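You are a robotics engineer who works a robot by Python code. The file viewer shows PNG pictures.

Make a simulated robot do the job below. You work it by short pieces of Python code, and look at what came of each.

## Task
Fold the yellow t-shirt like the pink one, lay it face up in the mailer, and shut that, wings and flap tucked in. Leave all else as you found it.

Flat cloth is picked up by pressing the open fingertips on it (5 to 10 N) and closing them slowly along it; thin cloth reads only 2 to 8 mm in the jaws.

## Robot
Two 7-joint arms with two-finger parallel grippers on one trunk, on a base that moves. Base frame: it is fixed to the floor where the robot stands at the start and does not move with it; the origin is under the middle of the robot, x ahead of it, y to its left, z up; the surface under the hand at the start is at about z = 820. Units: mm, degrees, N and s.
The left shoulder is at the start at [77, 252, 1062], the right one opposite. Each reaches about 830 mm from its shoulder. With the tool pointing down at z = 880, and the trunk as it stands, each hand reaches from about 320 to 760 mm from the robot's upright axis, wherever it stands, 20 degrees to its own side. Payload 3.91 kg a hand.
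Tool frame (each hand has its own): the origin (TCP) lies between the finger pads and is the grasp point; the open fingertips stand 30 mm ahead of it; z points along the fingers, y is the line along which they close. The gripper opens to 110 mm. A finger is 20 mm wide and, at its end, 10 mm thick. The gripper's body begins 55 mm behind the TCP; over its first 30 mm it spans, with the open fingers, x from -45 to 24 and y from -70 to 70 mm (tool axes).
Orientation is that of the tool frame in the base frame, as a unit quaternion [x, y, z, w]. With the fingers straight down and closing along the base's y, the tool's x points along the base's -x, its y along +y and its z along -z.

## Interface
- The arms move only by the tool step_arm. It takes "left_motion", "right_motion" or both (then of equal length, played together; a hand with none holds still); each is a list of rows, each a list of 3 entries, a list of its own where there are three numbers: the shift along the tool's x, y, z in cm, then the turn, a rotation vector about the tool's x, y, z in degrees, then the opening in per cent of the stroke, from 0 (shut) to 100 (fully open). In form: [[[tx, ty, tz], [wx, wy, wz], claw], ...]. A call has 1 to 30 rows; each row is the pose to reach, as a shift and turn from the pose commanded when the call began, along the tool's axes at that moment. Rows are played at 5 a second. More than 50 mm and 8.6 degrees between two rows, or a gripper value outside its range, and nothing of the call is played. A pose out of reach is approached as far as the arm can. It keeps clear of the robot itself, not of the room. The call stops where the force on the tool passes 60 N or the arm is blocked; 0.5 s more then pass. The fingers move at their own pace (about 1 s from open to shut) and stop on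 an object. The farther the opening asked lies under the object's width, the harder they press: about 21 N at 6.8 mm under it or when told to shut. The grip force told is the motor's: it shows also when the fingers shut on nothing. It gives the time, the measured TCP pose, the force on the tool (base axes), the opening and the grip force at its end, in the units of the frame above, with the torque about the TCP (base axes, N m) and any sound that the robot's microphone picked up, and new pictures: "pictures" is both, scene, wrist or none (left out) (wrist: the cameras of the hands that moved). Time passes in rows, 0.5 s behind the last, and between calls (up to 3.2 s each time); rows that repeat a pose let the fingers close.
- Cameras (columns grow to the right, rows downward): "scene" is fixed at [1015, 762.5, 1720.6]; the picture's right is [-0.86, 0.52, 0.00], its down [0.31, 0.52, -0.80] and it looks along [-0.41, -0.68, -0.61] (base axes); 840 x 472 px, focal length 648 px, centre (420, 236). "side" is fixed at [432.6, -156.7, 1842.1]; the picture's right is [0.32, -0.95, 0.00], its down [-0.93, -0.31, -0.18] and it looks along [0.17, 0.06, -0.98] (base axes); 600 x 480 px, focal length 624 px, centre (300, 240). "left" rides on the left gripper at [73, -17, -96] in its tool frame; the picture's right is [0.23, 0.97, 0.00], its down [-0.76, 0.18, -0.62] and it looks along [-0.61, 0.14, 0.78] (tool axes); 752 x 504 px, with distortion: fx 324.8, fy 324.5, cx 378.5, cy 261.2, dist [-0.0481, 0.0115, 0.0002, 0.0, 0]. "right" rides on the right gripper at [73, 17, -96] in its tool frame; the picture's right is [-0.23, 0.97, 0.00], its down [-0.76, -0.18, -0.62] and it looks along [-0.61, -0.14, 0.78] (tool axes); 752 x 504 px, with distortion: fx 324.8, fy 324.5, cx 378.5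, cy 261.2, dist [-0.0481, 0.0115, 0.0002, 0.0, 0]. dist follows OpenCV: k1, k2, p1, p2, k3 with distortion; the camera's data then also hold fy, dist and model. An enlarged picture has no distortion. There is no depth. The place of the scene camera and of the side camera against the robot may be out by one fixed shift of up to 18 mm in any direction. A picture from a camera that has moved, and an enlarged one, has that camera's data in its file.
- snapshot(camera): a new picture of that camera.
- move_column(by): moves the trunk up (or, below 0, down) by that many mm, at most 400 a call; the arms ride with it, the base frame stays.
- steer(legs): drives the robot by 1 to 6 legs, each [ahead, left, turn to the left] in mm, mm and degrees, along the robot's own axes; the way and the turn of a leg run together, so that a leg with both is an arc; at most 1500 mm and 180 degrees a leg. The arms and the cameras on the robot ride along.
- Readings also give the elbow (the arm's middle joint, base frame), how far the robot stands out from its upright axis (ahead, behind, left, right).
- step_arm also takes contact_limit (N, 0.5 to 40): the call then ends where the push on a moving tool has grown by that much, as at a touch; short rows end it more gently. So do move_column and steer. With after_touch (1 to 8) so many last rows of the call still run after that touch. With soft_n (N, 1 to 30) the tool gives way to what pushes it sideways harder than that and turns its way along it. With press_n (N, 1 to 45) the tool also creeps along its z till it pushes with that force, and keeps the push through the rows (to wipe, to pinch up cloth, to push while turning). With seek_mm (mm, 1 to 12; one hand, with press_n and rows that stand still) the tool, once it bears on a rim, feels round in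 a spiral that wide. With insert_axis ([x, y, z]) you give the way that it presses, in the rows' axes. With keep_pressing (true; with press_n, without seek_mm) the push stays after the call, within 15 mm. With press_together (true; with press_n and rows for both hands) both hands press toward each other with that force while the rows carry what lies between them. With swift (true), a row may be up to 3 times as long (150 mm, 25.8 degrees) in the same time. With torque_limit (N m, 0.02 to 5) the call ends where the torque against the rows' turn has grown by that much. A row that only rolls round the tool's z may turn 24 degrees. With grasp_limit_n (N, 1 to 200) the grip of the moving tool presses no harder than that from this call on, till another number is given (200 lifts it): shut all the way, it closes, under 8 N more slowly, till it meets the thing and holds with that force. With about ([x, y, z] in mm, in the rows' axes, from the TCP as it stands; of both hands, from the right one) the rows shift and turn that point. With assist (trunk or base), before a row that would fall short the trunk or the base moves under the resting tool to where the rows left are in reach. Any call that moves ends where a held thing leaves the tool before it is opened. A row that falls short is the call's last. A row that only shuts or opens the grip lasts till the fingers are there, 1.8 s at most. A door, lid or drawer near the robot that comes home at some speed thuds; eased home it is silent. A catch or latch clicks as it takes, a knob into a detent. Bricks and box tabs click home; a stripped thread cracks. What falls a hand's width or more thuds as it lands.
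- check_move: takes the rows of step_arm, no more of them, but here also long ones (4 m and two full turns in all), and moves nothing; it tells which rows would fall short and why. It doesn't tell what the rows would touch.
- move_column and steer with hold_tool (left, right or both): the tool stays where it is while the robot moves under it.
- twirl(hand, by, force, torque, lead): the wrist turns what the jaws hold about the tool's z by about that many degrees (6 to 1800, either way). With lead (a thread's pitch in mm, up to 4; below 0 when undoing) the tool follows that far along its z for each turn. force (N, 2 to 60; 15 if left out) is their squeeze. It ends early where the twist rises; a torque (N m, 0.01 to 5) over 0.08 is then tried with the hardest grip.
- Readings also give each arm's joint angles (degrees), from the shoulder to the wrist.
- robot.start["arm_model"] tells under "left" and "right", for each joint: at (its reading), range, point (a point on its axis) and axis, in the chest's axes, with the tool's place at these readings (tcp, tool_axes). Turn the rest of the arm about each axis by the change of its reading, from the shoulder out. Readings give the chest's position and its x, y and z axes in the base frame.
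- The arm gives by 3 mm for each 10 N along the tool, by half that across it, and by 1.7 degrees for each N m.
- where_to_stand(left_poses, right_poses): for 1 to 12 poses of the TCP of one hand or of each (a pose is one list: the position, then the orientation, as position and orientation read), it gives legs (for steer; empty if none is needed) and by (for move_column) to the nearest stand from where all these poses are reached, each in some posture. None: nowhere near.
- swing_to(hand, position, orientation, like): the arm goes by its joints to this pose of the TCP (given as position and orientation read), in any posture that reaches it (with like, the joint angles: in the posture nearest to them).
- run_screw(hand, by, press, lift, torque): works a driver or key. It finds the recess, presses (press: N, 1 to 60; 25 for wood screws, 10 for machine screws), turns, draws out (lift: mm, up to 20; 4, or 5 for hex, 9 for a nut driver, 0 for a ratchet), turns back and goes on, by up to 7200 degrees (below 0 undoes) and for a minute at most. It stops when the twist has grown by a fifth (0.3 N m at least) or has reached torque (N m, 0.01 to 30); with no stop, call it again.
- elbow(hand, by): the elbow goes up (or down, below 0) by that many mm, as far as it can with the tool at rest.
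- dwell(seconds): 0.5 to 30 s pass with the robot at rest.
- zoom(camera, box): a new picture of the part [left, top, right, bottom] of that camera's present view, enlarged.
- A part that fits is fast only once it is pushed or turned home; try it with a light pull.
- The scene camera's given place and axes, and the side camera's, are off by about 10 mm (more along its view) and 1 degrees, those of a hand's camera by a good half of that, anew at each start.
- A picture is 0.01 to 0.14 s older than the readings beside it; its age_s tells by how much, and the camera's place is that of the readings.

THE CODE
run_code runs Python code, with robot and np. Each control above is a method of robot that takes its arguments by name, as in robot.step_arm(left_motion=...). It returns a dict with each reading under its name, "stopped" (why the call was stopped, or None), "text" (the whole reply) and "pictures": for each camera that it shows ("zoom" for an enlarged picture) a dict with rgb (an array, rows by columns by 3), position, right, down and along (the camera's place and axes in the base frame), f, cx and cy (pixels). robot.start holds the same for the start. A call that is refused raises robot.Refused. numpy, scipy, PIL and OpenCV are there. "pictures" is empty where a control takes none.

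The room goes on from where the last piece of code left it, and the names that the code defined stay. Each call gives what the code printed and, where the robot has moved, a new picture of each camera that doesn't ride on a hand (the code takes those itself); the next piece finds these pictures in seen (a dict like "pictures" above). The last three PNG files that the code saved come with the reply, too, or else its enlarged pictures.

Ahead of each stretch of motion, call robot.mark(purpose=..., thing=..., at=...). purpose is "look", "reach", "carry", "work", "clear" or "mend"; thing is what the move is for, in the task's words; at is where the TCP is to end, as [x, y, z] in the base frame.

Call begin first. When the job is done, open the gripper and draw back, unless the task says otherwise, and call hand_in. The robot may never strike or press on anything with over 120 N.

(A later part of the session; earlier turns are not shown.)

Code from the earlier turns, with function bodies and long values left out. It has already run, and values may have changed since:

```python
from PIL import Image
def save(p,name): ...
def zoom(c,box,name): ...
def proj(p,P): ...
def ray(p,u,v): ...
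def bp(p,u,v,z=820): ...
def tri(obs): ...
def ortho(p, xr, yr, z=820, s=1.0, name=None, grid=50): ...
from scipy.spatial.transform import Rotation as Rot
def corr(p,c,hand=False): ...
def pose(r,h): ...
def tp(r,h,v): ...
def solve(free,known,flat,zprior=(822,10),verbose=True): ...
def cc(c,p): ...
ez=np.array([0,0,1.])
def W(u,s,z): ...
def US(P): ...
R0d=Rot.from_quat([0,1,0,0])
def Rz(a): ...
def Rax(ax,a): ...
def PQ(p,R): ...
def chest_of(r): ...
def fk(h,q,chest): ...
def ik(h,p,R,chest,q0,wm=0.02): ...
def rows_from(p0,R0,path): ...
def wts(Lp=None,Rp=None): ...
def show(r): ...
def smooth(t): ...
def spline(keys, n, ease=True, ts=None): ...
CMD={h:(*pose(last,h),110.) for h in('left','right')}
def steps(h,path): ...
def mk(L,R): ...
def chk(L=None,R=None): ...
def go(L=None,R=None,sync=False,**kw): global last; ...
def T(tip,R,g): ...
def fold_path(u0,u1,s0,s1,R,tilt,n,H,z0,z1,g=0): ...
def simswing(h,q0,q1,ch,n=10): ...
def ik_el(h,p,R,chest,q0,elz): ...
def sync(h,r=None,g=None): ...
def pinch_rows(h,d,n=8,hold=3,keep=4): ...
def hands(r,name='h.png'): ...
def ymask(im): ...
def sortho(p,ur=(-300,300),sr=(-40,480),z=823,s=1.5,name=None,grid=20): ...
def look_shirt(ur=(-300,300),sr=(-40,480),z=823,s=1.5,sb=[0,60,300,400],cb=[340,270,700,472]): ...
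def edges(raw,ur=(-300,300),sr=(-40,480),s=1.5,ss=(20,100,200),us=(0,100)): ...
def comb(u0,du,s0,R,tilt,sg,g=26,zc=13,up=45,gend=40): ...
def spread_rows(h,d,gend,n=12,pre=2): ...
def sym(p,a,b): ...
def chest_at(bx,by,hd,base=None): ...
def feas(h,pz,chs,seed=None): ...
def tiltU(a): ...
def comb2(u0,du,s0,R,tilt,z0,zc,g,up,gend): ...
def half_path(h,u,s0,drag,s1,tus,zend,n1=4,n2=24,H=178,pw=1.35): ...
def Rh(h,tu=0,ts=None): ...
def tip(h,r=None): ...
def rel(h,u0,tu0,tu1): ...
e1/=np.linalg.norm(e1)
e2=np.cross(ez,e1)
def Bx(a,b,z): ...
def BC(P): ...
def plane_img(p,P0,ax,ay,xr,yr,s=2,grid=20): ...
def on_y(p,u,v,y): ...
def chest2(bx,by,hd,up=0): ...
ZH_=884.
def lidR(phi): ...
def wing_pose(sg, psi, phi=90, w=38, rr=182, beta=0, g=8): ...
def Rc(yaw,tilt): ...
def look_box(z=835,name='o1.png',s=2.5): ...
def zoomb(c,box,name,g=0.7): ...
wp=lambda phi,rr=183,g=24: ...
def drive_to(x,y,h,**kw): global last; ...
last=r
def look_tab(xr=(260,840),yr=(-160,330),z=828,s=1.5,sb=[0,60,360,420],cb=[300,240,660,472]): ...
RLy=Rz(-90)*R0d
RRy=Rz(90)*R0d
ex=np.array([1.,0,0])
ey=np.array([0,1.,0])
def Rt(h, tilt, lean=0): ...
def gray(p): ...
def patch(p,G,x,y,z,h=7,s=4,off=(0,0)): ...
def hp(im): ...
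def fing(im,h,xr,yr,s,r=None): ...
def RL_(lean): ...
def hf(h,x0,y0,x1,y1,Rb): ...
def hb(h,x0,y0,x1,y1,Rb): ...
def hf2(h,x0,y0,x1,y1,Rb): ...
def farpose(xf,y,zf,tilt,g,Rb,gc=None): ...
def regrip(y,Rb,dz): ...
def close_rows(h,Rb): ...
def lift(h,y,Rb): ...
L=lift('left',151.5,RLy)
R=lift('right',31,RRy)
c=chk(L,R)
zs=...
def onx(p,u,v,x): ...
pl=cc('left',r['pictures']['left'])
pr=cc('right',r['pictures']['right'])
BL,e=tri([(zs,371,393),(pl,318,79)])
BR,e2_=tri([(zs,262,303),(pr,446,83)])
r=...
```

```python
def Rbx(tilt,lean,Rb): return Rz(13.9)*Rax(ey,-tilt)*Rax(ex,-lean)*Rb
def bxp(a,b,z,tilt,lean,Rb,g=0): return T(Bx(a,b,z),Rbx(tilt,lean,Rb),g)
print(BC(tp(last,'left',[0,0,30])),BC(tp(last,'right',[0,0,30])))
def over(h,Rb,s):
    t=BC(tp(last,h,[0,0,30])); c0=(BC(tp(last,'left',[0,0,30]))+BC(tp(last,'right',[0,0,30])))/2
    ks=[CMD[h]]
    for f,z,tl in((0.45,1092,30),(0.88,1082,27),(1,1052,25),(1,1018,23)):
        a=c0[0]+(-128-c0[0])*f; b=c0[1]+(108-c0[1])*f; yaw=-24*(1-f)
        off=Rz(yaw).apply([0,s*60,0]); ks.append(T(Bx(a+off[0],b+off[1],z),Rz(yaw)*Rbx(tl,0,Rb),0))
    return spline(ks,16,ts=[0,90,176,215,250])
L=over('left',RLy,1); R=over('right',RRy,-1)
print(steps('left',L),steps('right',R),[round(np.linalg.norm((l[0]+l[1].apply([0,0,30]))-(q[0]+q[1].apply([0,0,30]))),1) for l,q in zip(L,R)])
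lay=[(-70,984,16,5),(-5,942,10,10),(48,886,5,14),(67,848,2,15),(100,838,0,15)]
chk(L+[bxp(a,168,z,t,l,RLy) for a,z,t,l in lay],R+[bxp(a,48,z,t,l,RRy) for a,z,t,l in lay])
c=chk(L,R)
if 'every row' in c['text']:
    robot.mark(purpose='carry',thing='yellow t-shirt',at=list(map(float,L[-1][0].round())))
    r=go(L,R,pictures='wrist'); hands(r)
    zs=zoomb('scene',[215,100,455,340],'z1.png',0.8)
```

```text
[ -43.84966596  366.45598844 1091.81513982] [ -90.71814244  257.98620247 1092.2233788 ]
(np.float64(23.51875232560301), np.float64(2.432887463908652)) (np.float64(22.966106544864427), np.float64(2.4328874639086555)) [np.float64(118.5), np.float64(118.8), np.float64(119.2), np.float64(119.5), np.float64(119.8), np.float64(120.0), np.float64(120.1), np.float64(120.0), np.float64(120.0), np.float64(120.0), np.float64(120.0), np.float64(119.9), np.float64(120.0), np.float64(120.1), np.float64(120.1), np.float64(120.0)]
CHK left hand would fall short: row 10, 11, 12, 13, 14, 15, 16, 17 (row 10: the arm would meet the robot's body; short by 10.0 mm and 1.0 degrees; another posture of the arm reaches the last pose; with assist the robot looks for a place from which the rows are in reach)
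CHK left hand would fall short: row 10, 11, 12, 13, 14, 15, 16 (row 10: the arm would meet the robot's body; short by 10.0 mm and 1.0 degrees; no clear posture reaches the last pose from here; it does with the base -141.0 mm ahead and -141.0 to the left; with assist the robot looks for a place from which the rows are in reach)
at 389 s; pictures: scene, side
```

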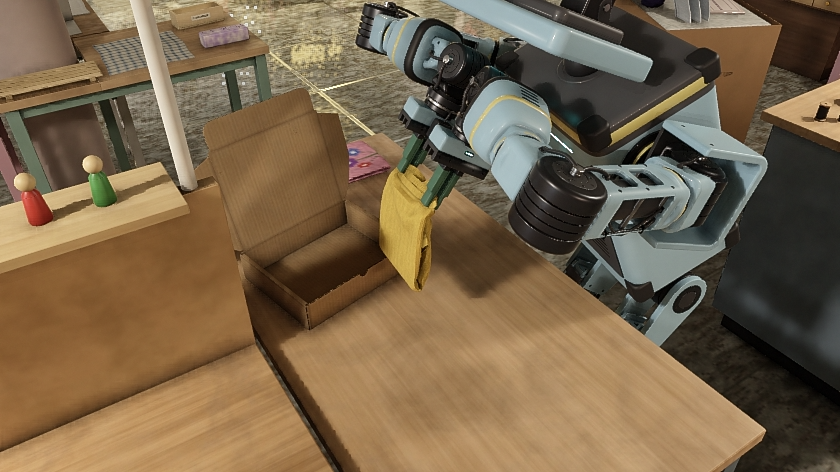

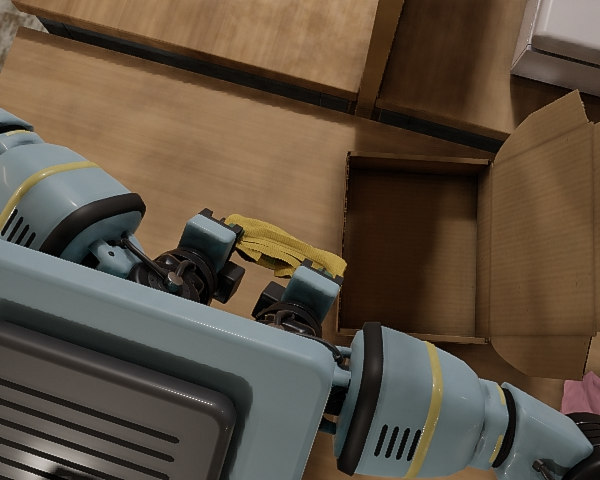

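```python
def over(h,Rb,s,tB,lB,aB=-122):
    c0=(BC(tp(last,'left',[0,0,30]))+BC(tp(last,'right',[0,0,30])))/2
    ks=[CMD[h]]
    for f,z,k in((0.45,1090,0.4),(0.88,1078,0.85),(1,1050,1),(1,1018,1)):
        a=c0[0]+(aB-c0[0])*f; b=c0[1]+(108-c0[1])*f; yaw=-24*(1-f)
        off=Rz(yaw).apply([0,s*60,0]); ks.append(T(Bx(a+off[0],b+off[1],z),Rz(yaw)*Rbx(32+(tB-32)*k,lB*k,Rb),0))
    return spline(ks,16,ts=[0,90,176,215,250])
for tB,lL,lR in((23,15,8),(15,15,8),(12,20,10),(8,15,8),(15,25,12)):
    L=over('left',RLy,1,tB,lL); R=over('right',RRy,-1,tB,lR)
    lay=[(-70,984,tB*0.8,0.3),(-5,942,tB*0.5,0.6),(48,886,tB*0.25,0.9),(67,848,2,1),(100,838,0,1)]
    print(tB,lL,lR,end=' ')
    chk(L+[bxp(a,168,z,t,lL,RLy) for a,z,t,l in lay],R+[bxp(a,48,z,t,lR+(15-lR)*l,RRy) for a,z,t,l in lay])
```

```text
23 15 8 CHK every row is in reach
15 15 8 CHK every row is in reach
12 20 10 CHK every row is in reach
8 15 8 CHK every row is in reach
15 25 12 CHK every row is in reach
at 389 s; pictures: scene, side
```

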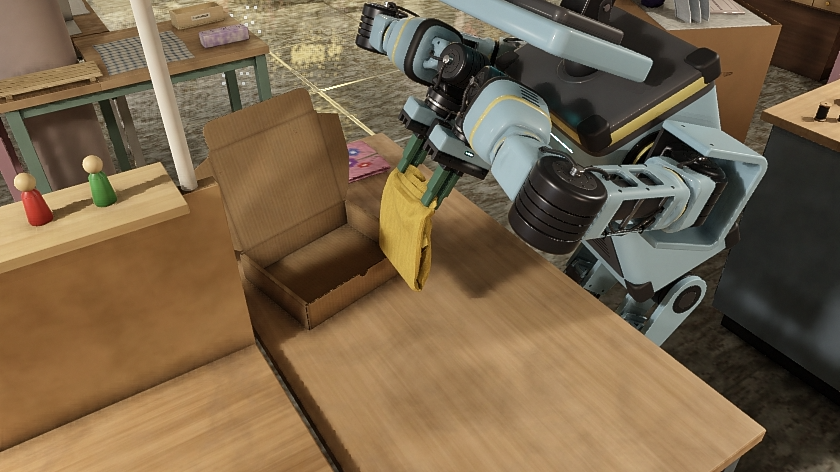

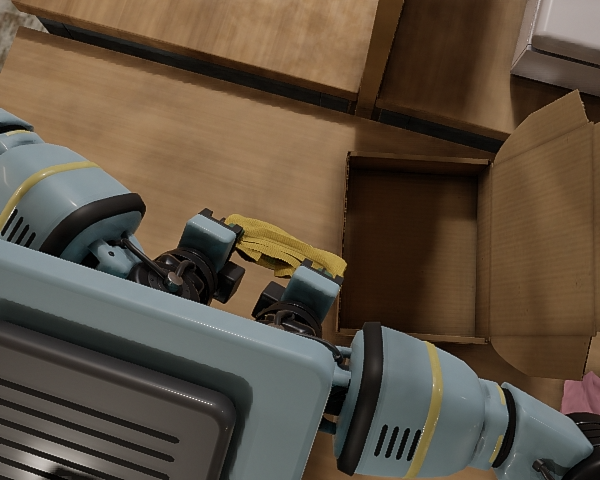

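```python
L=over('left',RLy,1,18,14); R=over('right',RRy,-1,18,6)
c=chk(L,R)
if 'every row' in c['text']:
    robot.mark(purpose='carry',thing='yellow t-shirt',at=list(map(float,L[-1][0].round())))
    r=go(L,R,pictures='wrist'); hands(r)
    zs=zoomb('scene',[215,100,455,340],'z1.png',0.8)
```

```text
CHK every row is in reach
left [ 489.7 -237.5 1044.2] [0.618 0.76  0.049 0.193] F [-0.2, -0.7, -1.0] T [0.08, -0.03, -0.08] w 7.3 g 18.9 q [124. -10. -88.  92.  76. -89.  34.] el [ 513.   91. 1212.]
right [ 520.7 -356.9 1045.6] [ 0.771 -0.615  0.138 -0.092] F [-0.5, 0.1, 0.3] T [0.09, -0.03, 0.02] w 6.8 g 16.7 q [119.  63. -83. 125.  82. -88. -51.] el [ 250. -570. 1175.]
t 392.3 stopped None base [114.8, -4.0, -10.1] chest [152.5, -12.9, 1169.4] [0.8962, -0.161, -0.4135] trunk [-423.0, 92.0] out [503.0, 281.0, 316.0, 602.0]
  | left joints allow a turn about the tool's z of: [200.0, -150.0] / right joints allow a turn about the tool's z of: [220.0, -120.0]
  err left [-1.  -1.8 -1.5] 0.3
  err right [ 0.5 -0.6 -0.8] 0.2
at 393 s; pictures: scene, side, h.png, z1.png
```

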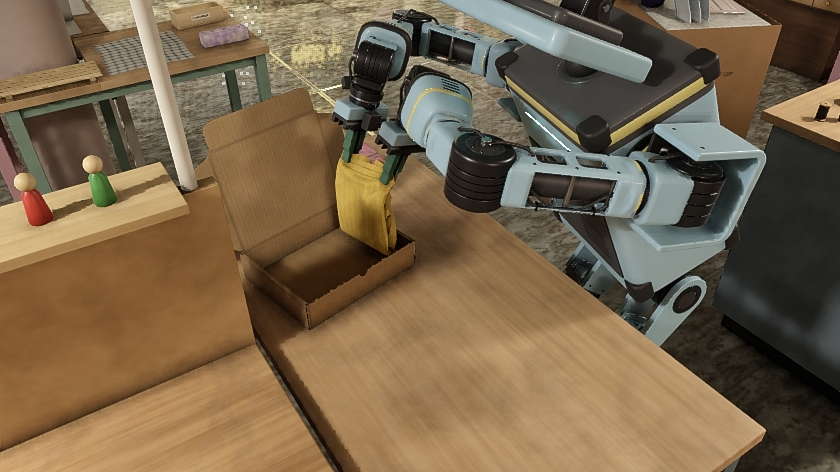

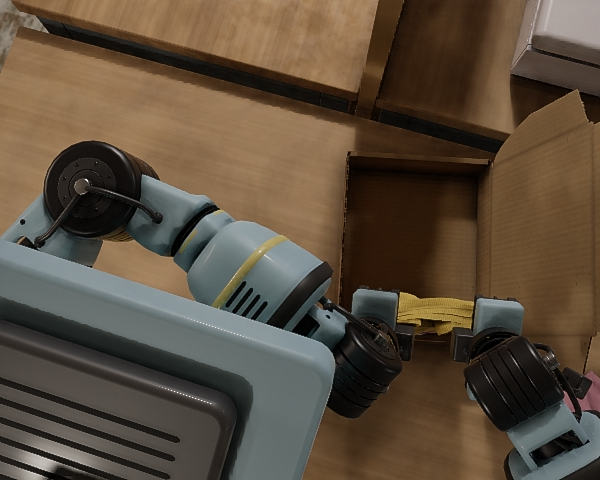

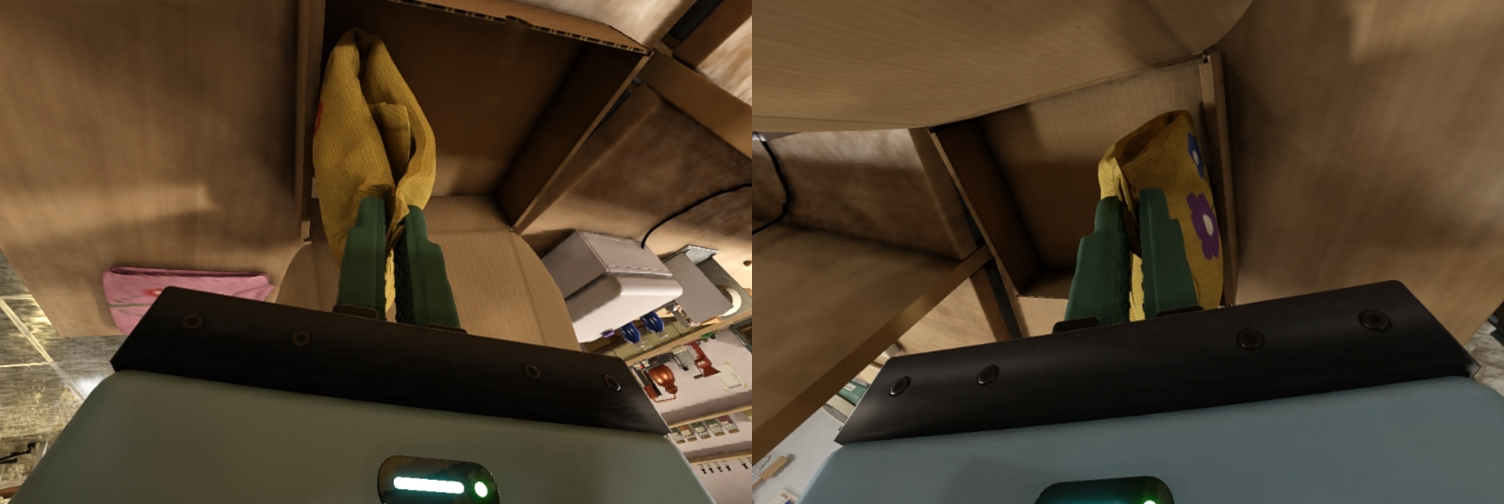

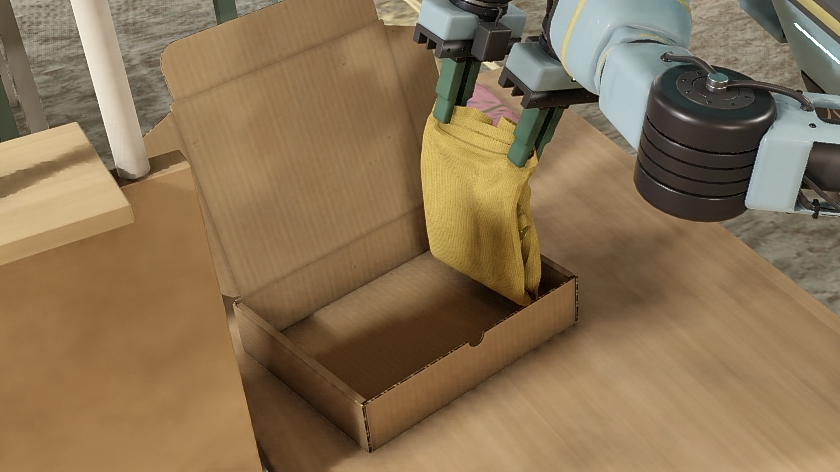

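```python
pl=cc('left',r['pictures']['left']); pr=cc('right',r['pictures']['right'])
BL,ea=tri([(zs,528,303),(pl,357,30)]); BR,eb=tri([(zs,432,252),(pr,428,111)]); print(BC(BL).round(),np.round(ea,1),BC(BR).round(),np.round(eb,1))
def laydown(h,b,Rb,l0,l1):
    ks=[CMD[h]]+[bxp(a,b,z,t,l0+(l1-l0)*k,Rb) for a,z,t,k in ((-100,998,17,0.1),(-52,978,14,0.3),(0,938,9,0.6),(44,888,5,0.9),(62,850,2,1))]
    return spline(ks,16,ts=[0,30,82,148,215,257])
L=laydown('left',169,RLy,14,14); R=laydown('right',49,RRy,6,14)
print(steps('left',L),steps('right',R))
c=chk(L,R)
```

```text
[-106.  188.  849.] [1.8 1.8] [-103.   32.  841.] [7. 7.]
(np.float64(20.671160771199297), np.float64(1.5163167317708353)) (np.float64(20.732956008448422), np.float64(1.6818500709621786))
CHK every row is in reach
at 393 s; pictures: scene, side
```

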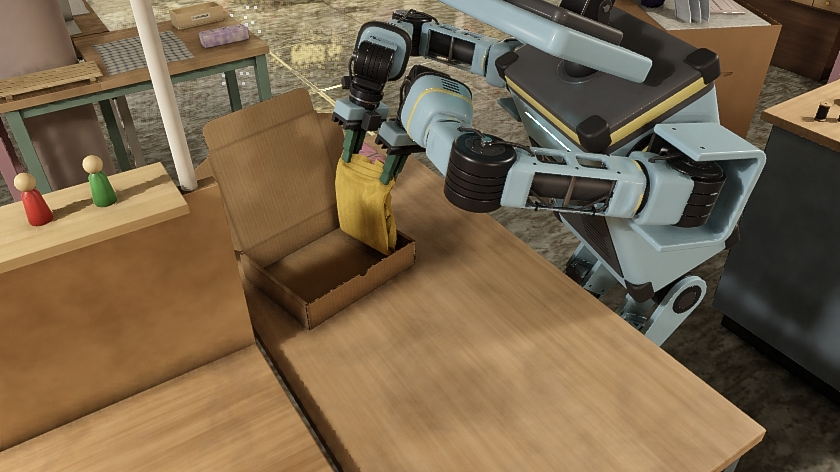

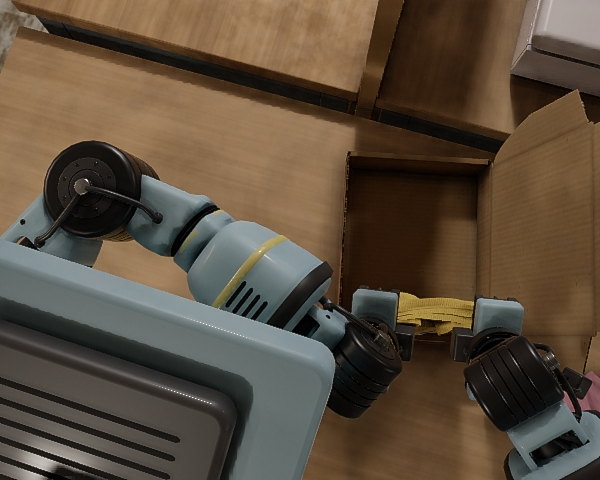

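```python
robot.mark(purpose='carry',thing='yellow t-shirt',at=list(map(float,L[-1][0].round())))
r=go(L,R,pictures='wrist'); hands(r)
a,b=look_box(840); Image.fromarray((255*(b['rgb']/255.)**0.8).astype('u1')).save('z1.png')
```

```text
left [ 677.5 -188.7  879.4] [ 0.614  0.78  -0.062  0.106] F [0.5, -0.8, -0.1] T [0.01, -0.02, -0.02] w 7.2 g 18.4 q [103.  -3. -90.  56.  81. -70.  -7.] el [ 527.  131. 1096.]
right [ 705.6 -305.7  879. ] [ 0.779 -0.615  0.107  0.059] F [-0.3, 1.1, 2.1] T [0.01, 0.02, -0.06] w 6.9 g 17.0 q [106.  21. -94.  65.  72. -84. -67.] el [ 422. -411. 1114.]
t 396.4 stopped None base [114.8, -4.0, -10.1] chest [150.5, -13.2, 1170.1] [0.8973, -0.1612, -0.4109] trunk [-423.0, 92.0] out [690.0, 281.0, 310.0, 414.0]
  | left joints allow a turn about the tool's z of: [160.0, -140.0] / right joints allow a turn about the tool's z of: [290.0, -100.0]
  err left [ 0.7 -0.   0.3] 0.1
  err right [ 0.  -0.5 -0.1] 0.4
at 396 s; pictures: scene, side, h.png, o1.png, z1.png
```

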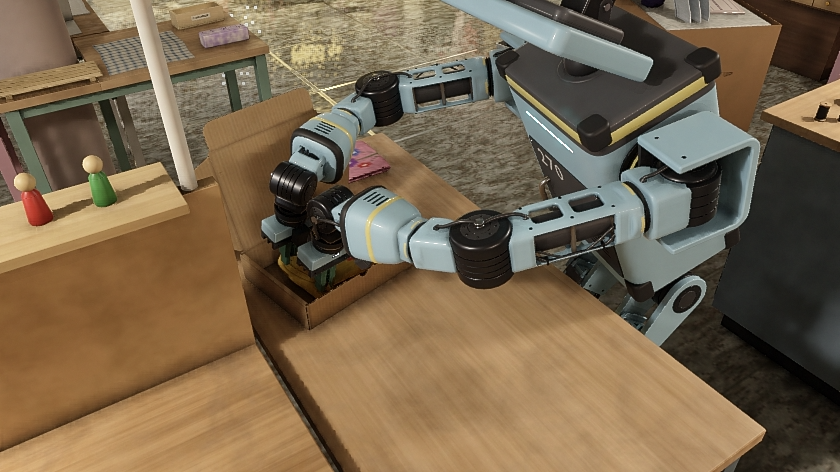

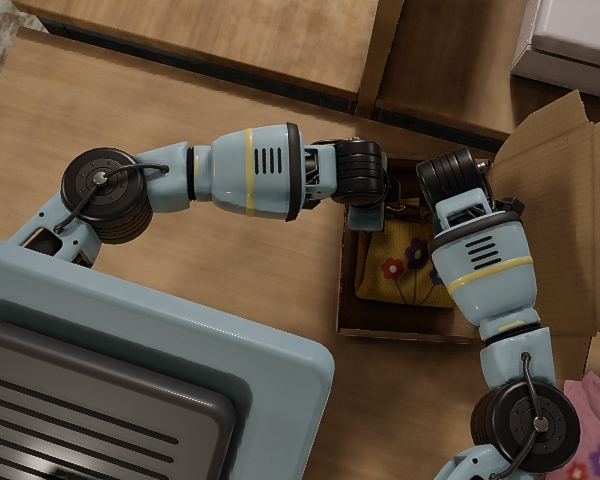

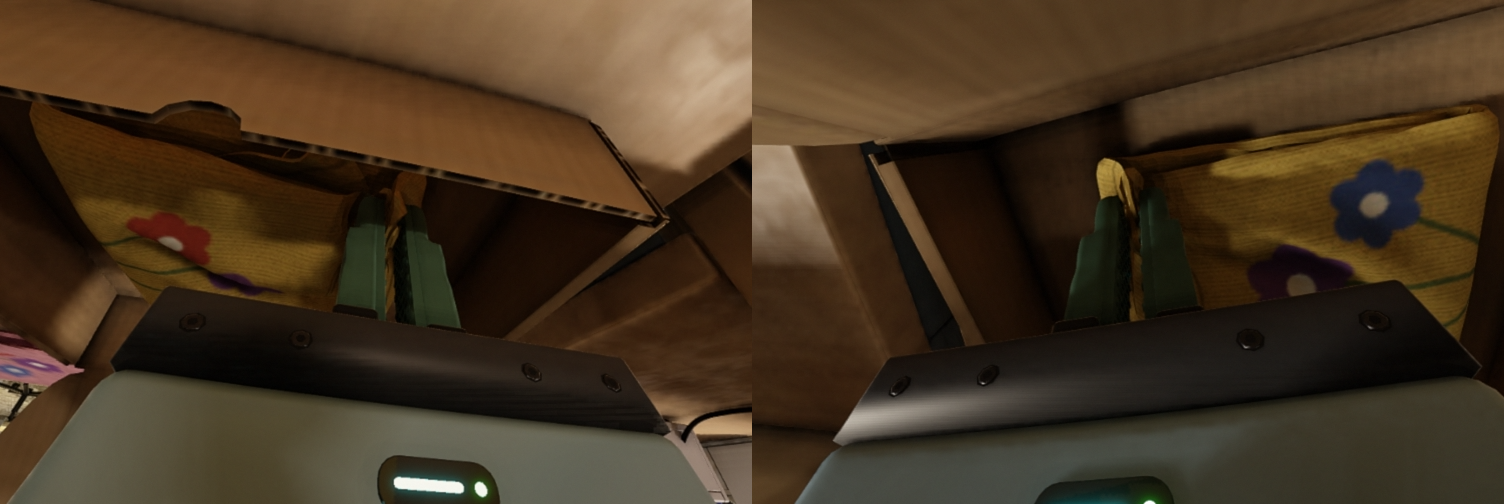

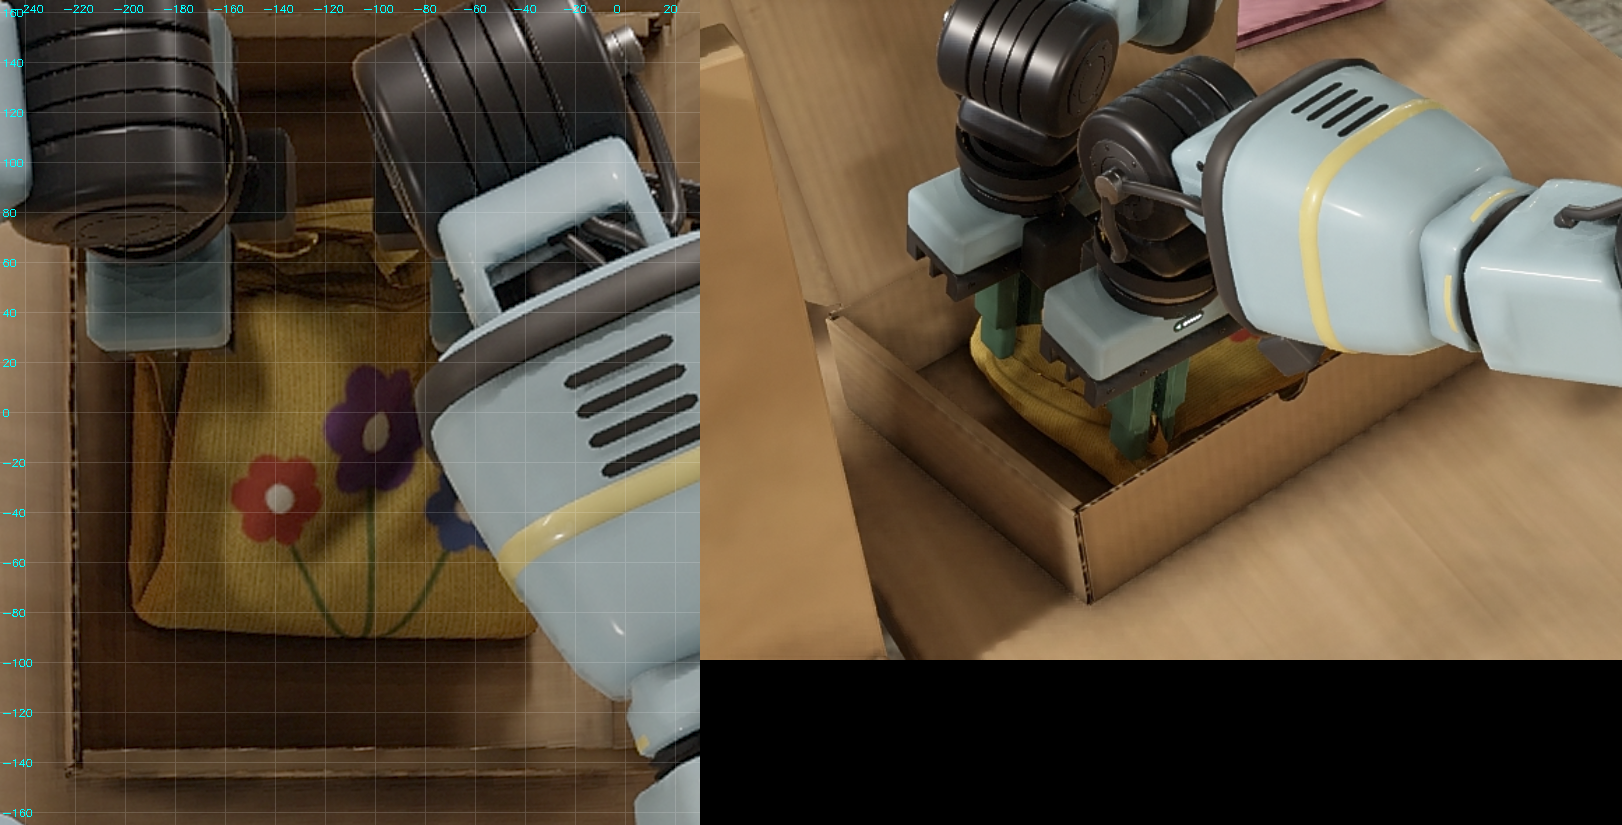

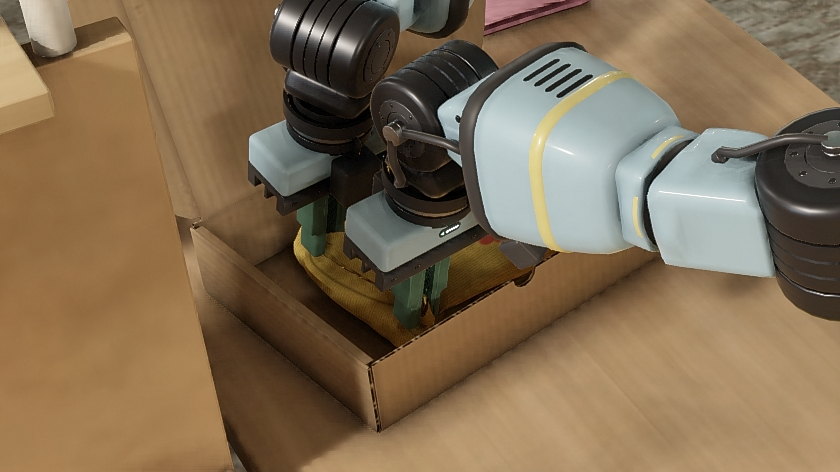

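```python
def nearpose(an,b,zn,tilt,lean,Rb,g,gc=None):
    Rm=Rbx(tilt,lean,Rb); ax=(Rz(13.9)*Rax(ey,-tilt)).apply(ex)
    return T(Bx(an,b,zn)+ax*(g if gc is None else gc)/2,Rm,g)
def rel(h,b,Rb,l):
    P=[nearpose(60,b,847,3,l,Rb,0,7),nearpose(61,b,845,4,l,Rb,16),nearpose(61,b,845,6,l,Rb,28),nearpose(61,b,845,8,l,Rb,40),nearpose(61,b,845,8,l,Rb,52),nearpose(61,b,845,8,l,Rb,52)]
    P+=[nearpose(61+k,b,z,8,l,Rb,52-k) for k,z in((7,844),(14,843),(21,842),(28,841),(34,841))]
    P+=spline([P[-1],nearpose(94,b+2,870,8,l,Rb,18),nearpose(70,b+12,925,8,l,Rb,18),nearpose(10,b+22,965,10,l,Rb,18)],9)
    return P
L=rel('left',167,RLy,14); R=rel('right',47,RRy,14)
print(steps('left',L),steps('right',R))
c=chk(L,R)
if 'every row' in c['text']:
    robot.mark(purpose='clear',thing='yellow t-shirt',at=list(map(float,L[-1][0].round())))
    r=go(L,R,pictures='wrist'); hands(r)
    a,b=look_box(840); Image.fromarray((255*(b['rgb']/255.)**0.7).astype('u1')).save('z1.png')
```

```text
(np.float64(23.184077877493262), np.float64(2.000000000000002)) (np.float64(23.18407787749326), np.float64(2.000000000000001))
CHK every row is in reach
left [ 627.2 -180.   994.4] [ 0.618  0.772 -0.006  0.15 ] F [0.8, -1.0, 0.9] T [-0.01, -0.01, 0.01] w 18.4 g 0.0 q [117.   3. -90.  80.  79. -79.  11.] el [ 540.  163. 1172.]
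right [ 656.2 -297.9  996.6] [ 0.771 -0.619  0.148  0.007] F [0.7, -0.5, 0.7] T [0.01, 0.01, -0.01] w 17.7 g 0.1 q [117.  33. -90.  92.  75. -91. -54.] el [ 386. -473. 1172.]
t 401.0 stopped None base [114.8, -4.0, -10.1] chest [151.9, -12.8, 1168.2] [0.8956, -0.1609, -0.4148] trunk [-423.0, 92.0] out [631.0, 281.0, 314.0, 475.0]
  | left joints allow a turn about the tool's z of: [160.0, -140.0] / right joints allow a turn about the tool's z of: [240.0, -120.0]
  err left [ 1.   0.6 -0.8] 0.1
  err right [ 1.2 -0.8  1.4] 0.2
at 401 s; pictures: scene, side, h.png, o1.png, z1.png
```

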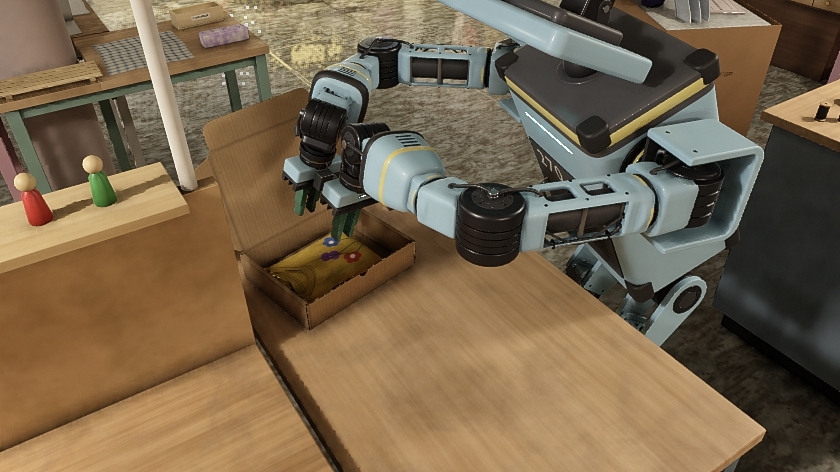

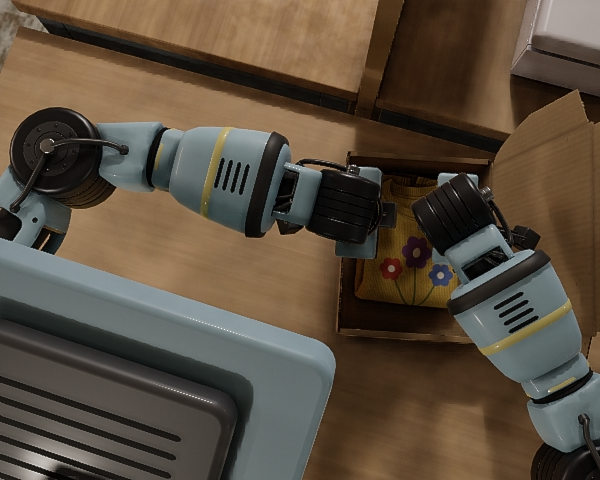

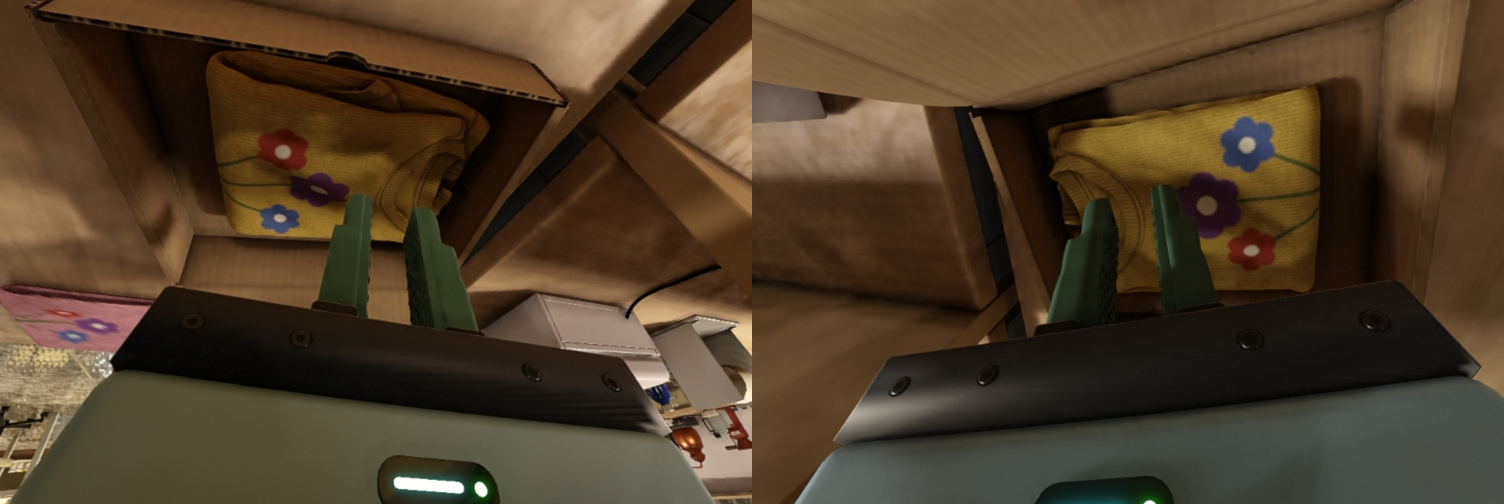

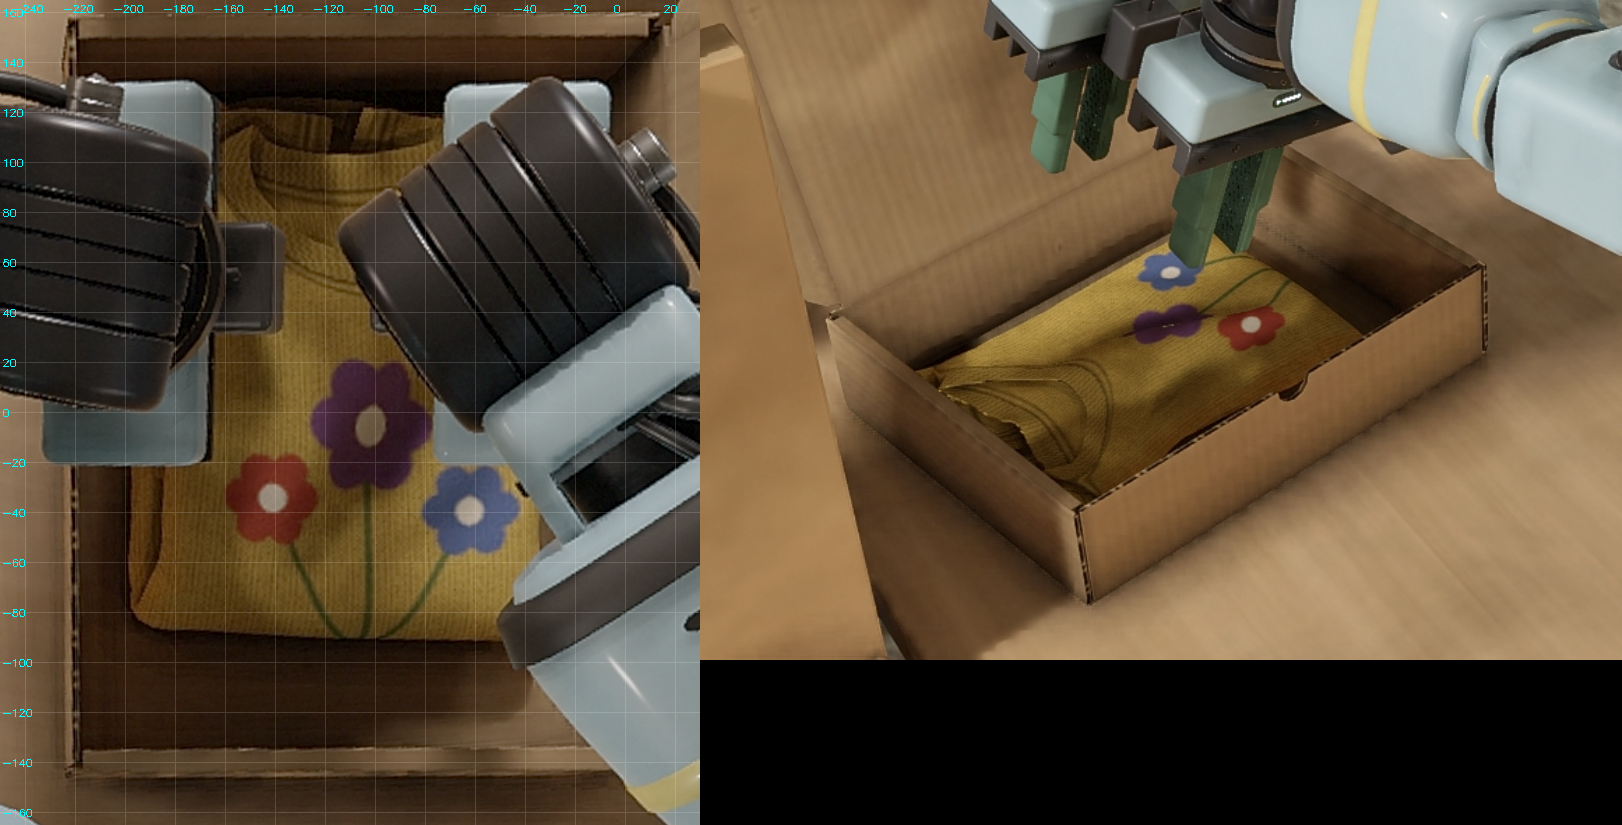

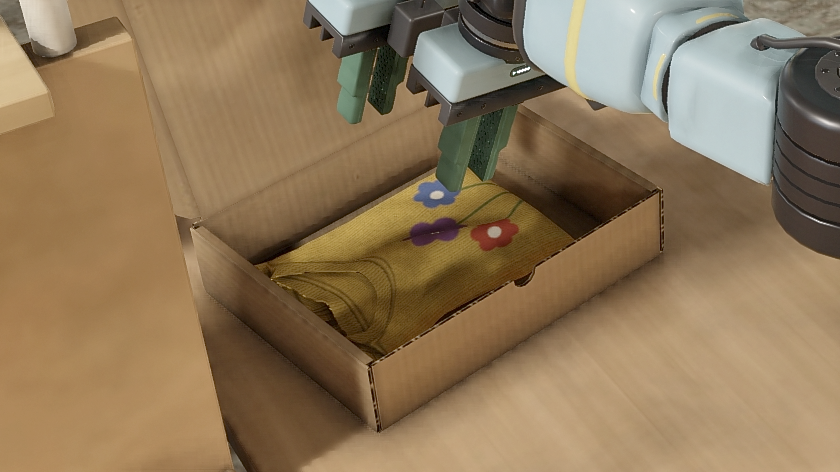

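```python
pl=cc('left',r['pictures']['left']); pr=cc('right',r['pictures']['right'])
for nm,o in dict(red=[(pl,283,151),(pr,500,251),(b,494,232)],purple=[(pl,318,188),(pr,455,205),(b,433,232)],blue=[(pl,280,217),(pr,494,145),(b,436,194)]).items():
    X,e=tri(o); print(nm,BC(X).round(1),np.round(e,1))
zl=zoomb('left',[180,30,520,258],'z1.png',0.7); zr=zoomb('right',[270,70,620,305],'z2.png',0.7)
```

```text
red [-37.  142.3 858.1] [0.9 0.6 0.4]
purple [ -7.8 101.9 850.9] [1.3 0.3 1.2]
blue [-40.5  63.  850.6] [0.9 0.3 0.8]
at 401 s; pictures: z1.png, z2.png
```

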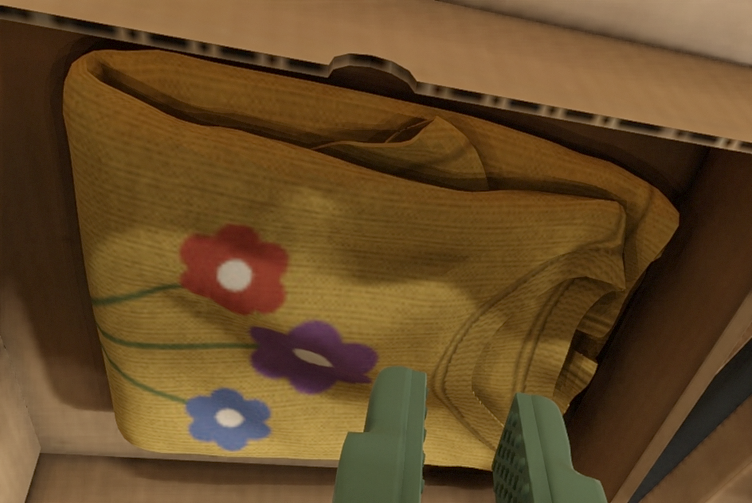

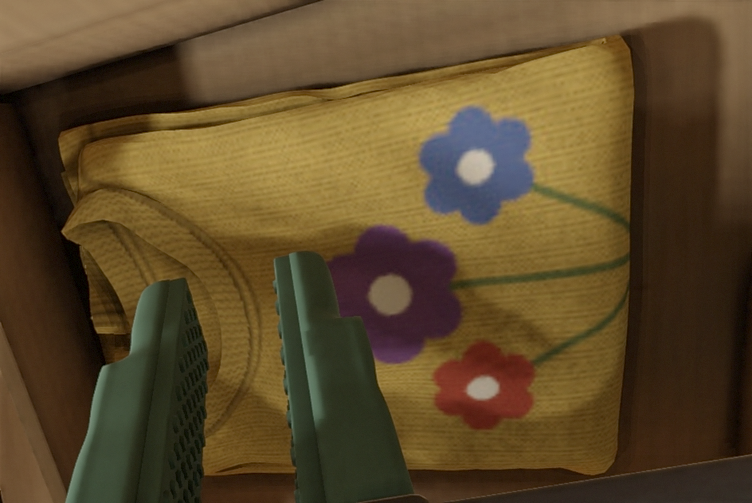

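```python
for h in('left','right'):
    m=robot.start['arm_model'][h]
    print(h,[j['range'] for j in m['joints']] if 'joints' in m else m)
print(ZH_)
a=cc('side',robot.zoom(camera='side',box=[440,60,600,220])['pictures']['zoom']); b=cc('scene',robot.zoom(camera='scene',box=[185,80,385,280])['pictures']['zoom'])
ld=lidR(108).apply(ez); P0=Bx(0,-3,ZH_)
Image.fromarray(np.hstack([plane_img(a,P0,e1,ld,(60,210),(-20,300),s=2.5),plane_img(b,P0,e1,ld,(-210,210),(-20,300),s=2.5)])).save('o1.png')
```

```text
left {'at': [107.23, 47.91, -55.17, 104.89, 85.77, -115.17, 53.03], 'range': [[-66.0, 170.0], [-23.0, 147.0], [-147.0, 147.0], [2.0, 144.0], [-164.0, 164.0], [-115.0, 115.0], [-172.0, 172.0]], 'point': [[20.0, 182.0, 0.0], [20.0, 252.0, 0.0], [83.9, 326.1, 19.8], [245.5, 482.4, 87.8], [290.2, 428.7, 163.1], [339.2, 277.8, 299.0], [368.5, 277.8, 252.5]], 'axis': [[0.0, -1.0, 0.0], [-0.2961, 0.0, 0.9551], [-0.6403, -0.7421, -0.1985], [0.6479, -0.3828, -0.6586], [-0.2343, 0.7225, -0.6505], [-0.6751, -0.6024, -0.4259], [-0.5335, -0.0002, 0.8458]], 'slides': [False, False, False, False, False, False, False], 'tcp': [440.6, 277.8, 138.3], 'tool_axes': [[-0.8458, -0.0013, -0.5335], [-0.0012, 1.0, -0.0006], [0.5335, 0.0002, -0.8458]]}
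right {'at': [38.44, 120.0, 2.81, 111.05, 121.21, -87.77, 19.53], 'range': [[-66.0, 170.0], [-23.0, 147.0], [-147.0, 147.0], [2.0, 144.0], [-164.0, 164.0], [-115.0, 115.0], [-172.0, 172.0]], 'point': [[20.0, -182.0, 0.0], [20.0, -252.0, 0.0], [-11.0, -338.5, 39.1], [-60.8, -539.5, 150.0], [19.0, -530.6, 214.2], [189.7, -460.8, 312.3], [219.0, -460.8, 265.8]], 'axis': [[0.0, -1.0, 0.0], [-0.7833, 0.0, -0.6217], [-0.3109, -0.866, 0.3917], [-0.5761, 0.4995, 0.647], [0.8171, 0.334, 0.4698], [0.2827, -0.9425, 0.1783], [0.5338, 0.0001, -0.8456]], 'slides': [False, False, False, False, False, False, False], 'tcp': [291.1, -460.8, 151.7], 'tool_axes': [[-0.8456, 0.0001, -0.5338], [0.0001, 1.0, 0.0001], [0.5338, 0.0001, -0.8456]]}
884.0
at 401 s; pictures: o1.png
```

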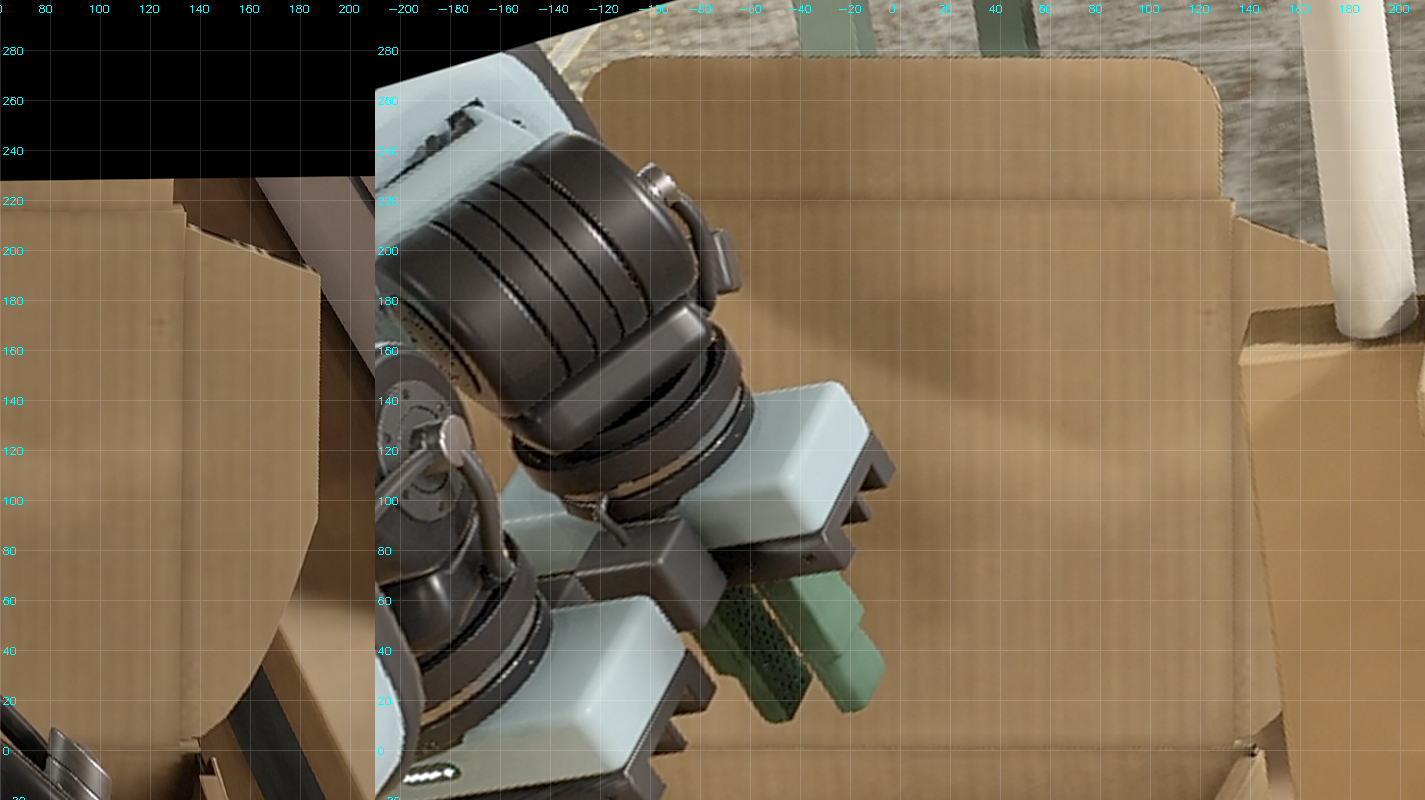

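```python
def LP(phi,a,r,n): return Bx(0,0,ZH_)+lidR(phi).apply(a*e1+n*e2+r*ez)   # lid coordinates: a along hinge, r along lid, n inner normal
def frame(z,x): 
    z=z/np.linalg.norm(z); x=x-z*(x@z); x/=np.linalg.norm(x); return Rot.from_matrix(np.stack([x,np.cross(z,x),z],1))
def wp(sg,psi,phi,w=30,rr=183,beta=12,g=8,flip=False):
    p,Rm,g=wing_pose(sg,psi,phi,w,rr,beta,g); return (p,Rm*Rz(180) if flip else Rm,g)
def flap_pose(al,phi,a=40,d=22,g=8):
    f=lidR(phi).apply(np.cos(np.radians(al))*ez+np.sin(np.radians(al))*e2)
    return T(LP(phi,a,221,0)+d*f,frame(-f,-e1),g)
def sqL(phi,el,a=144.5,r=165,w=32): return T(LP(phi,a,r,w),frame(-(np.cos(np.radians(el))*e2+np.sin(np.radians(el))*ez),-e1),0)
def sqR(phi,el=55,a=-140,r=150,w=32): return T(LP(phi,a,r,w),frame(np.cos(np.radians(el))*e1-np.sin(np.radians(el))*ez,-e1),0)
def poses(ph0):
    return dict(left=[('f0',wp(1,0,ph0,beta=0,flip=True)),('f50',wp(1,50,ph0,beta=8,flip=True)),('f100',wp(1,100,ph0,beta=18,flip=True)),('fl0',flap_pose(0,ph0)),('fl60',flap_pose(60,ph0+5)),('fl120',flap_pose(120,ph0+15)),('sq80',sqL(80,62)),('sq30',sqL(30,45))],
      right=[('k108',wp(-1,0,108)),('f0',wp(-1,0,ph0)),('f50',wp(-1,50,ph0,beta=14)),('f100',wp(-1,100,ph0,beta=16)),('sq80',sqR(80)),('sq30',sqR(30)),('top',T(Bx(0,205,886),Rz(14)*R0d,0))])
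for st,ph0 in(((125,-200,-13),75),((125,-250,-13),80),((120,-288,-13),80),((125,-250,-20),80),((125,-200,-25),80)):
    ch=chest2(*st); print(st,ph0)
    for h,ps in poses(ph0).items():
        q=np.array(last[h+'_joint angles']); o=[]
        for nm,pz in ps:
            q,e,a_,mg,pts=feas(h,pz,ch,q); o.append(f"{nm}:{e:.0f}/{mg:.0f}/q4={q[3]:.0f},q6={q[5]:.0f},q7={q[6]:.0f},el={pts[3][2]:.0f}")
        print('  ',h,' | '.join(o))
```

```text
(125, -200, -13) 75
   left f0:0/28/q4=36,q6=-87,q7=59,el=1221 | f50:0/32/q4=50,q6=-83,q7=112,el=1210 | f100:0/5/q4=80,q6=-46,q7=167,el=1291 | fl0:0/32/q4=75,q6=-83,q7=86,el=1278 | fl60:0/35/q4=109,q6=-30,q7=91,el=1134 | fl120:0/52/q4=92,q6=36,q7=97,el=1026 | sq80:0/42/q4=65,q6=-73,q7=70,el=1184 | sq30:0/55/q4=89,q6=-52,q7=61,el=1086
   right k108:0/27/q4=117,q6=-80,q7=38,el=1202 | f0:0/20/q4=124,q6=-90,q7=70,el=1309 | f50:0/22/q4=118,q6=-93,q7=123,el=1336 | f100:0/10/q4=101,q6=-93,q7=162,el=1356 | sq80:0/4/q4=140,q6=-75,q7=82,el=1240 | sq30:0/8/q4=136,q6=-82,q7=100,el=1179 | top:0/12/q4=67,q6=-85,q7=51,el=1136
(125, -250, -13) 80
   left f0:0/25/q4=35,q6=-90,q7=56,el=1230 | f50:0/28/q4=49,q6=-87,q7=109,el=1224 | f100:0/5/q4=79,q6=-54,q7=167,el=1287 | fl0:0/27/q4=74,q6=-88,q7=83,el=1288 | fl60:0/36/q4=108,q6=-36,q7=86,el=1150 | fl120:0/47/q4=97,q6=33,q7=99,el=1052 | sq80:0/42/q4=72,q6=-73,q7=68,el=1185 | sq30:0/53/q4=91,q6=-53,q7=55,el=1090
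   right k108:0/25/q4=119,q6=-78,q7=46,el=1206 | f0:0/23/q4=121,q6=-88,q7=71,el=1303 | f50:0/23/q4=113,q6=-92,q7=123,el=1332 | f100:0/11/q4=96,q6=-92,q7=161,el=1352 | sq80:0/8/q4=136,q6=-77,q7=90,el=1256 | sq30:0/14/q4=130,q6=-83,q7=104,el=1189 | top:0/3/q4=56,q6=-86,q7=50,el=1128
(120, -288, -13) 80
   left f0:0/25/q4=42,q6=-90,q7=57,el=1232 | f50:0/28/q4=52,q6=-87,q7=108,el=1225 | f100:0/7/q4=81,q6=-57,q7=165,el=1273 | fl0:0/27/q4=78,q6=-88,q7=82,el=1285 | fl60:0/35/q4=109,q6=-37,q7=78,el=1146 | fl120:0/34/q4=98,q6=-41,q7=16,el=877 | sq80:0/34/q4=73,q6=-81,q7=66,el=1150 | sq30:0/55/q4=89,q6=-60,q7=50,el=1067
   right k108:0/26/q4=118,q6=-77,q7=52,el=1210 | f0:0/27/q4=116,q6=-88,q7=73,el=1307 | f50:0/23/q4=107,q6=-92,q7=124,el=1331 | f100:0/11/q4=89,q6=-94,q7=161,el=1343 | sq80:0/12/q4=132,q6=-77,q7=93,el=1263 | sq30:0/20/q4=124,q6=-83,q7=104,el=1184 | top:12/0/q4=54,q6=-85,q7=50,el=1121
(125, -250, -20) 80
   left f0:0/27/q4=54,q6=-88,q7=66,el=1235 | f50:0/30/q4=63,q6=-85,q7=116,el=1226 | f100:0/0/q4=88,q6=-53,q7=172,el=1292 | fl0:0/27/q4=83,q6=-88,q7=89,el=1286 | fl60:0/29/q4=115,q6=-33,q7=90,el=1161 | fl120:0/40/q4=104,q6=33,q7=93,el=1053 | sq80:0/42/q4=82,q6=-73,q7=73,el=1183 | sq30:0/46/q4=98,q6=-48,q7=56,el=1109
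   right k108:0/32/q4=112,q6=-78,q7=42,el=1210 | f0:0/28/q4=115,q6=-87,q7=66,el=1303 | f50:0/24/q4=108,q6=-91,q7=118,el=1327 | f100:0/13/q4=89,q6=-95,q7=156,el=1336 | sq80:0/14/q4=130,q6=-74,q7=84,el=1251 | sq30:0/19/q4=125,q6=-81,q7=97,el=1173 | top:17/0/q4=58,q6=-84,q7=47,el=1118
(125, -200, -25) 80
   left f0:0/27/q4=54,q6=-88,q7=70,el=1235 | f50:0/31/q4=64,q6=-84,q7=121,el=1225 | f100:0/0/q4=89,q6=-45,q7=172,el=1330 | fl0:0/28/q4=82,q6=-87,q7=92,el=1290 | fl60:0/27/q4=117,q6=-34,q7=103,el=1162 | fl120:0/39/q4=105,q6=28,q7=84,el=1029 | sq80:0/42/q4=83,q6=-73,q7=79,el=1179 | sq30:0/42/q4=102,q6=-45,q7=65,el=1116
   right k108:0/35/q4=105,q6=-80,q7=32,el=1209 | f0:0/29/q4=114,q6=-86,q7=57,el=1295 | f50:0/25/q4=109,q6=-90,q7=111,el=1322 | f100:0/16/q4=91,q6=-94,q7=151,el=1333 | sq80:0/15/q4=129,q6=-71,q7=74,el=1236 | sq30:0/17/q4=127,q6=-78,q7=89,el=1161 | top:13/0/q4=58,q6=-85,q7=42,el=1118
at 401 s; pictures: none, as the robot has not moved
```

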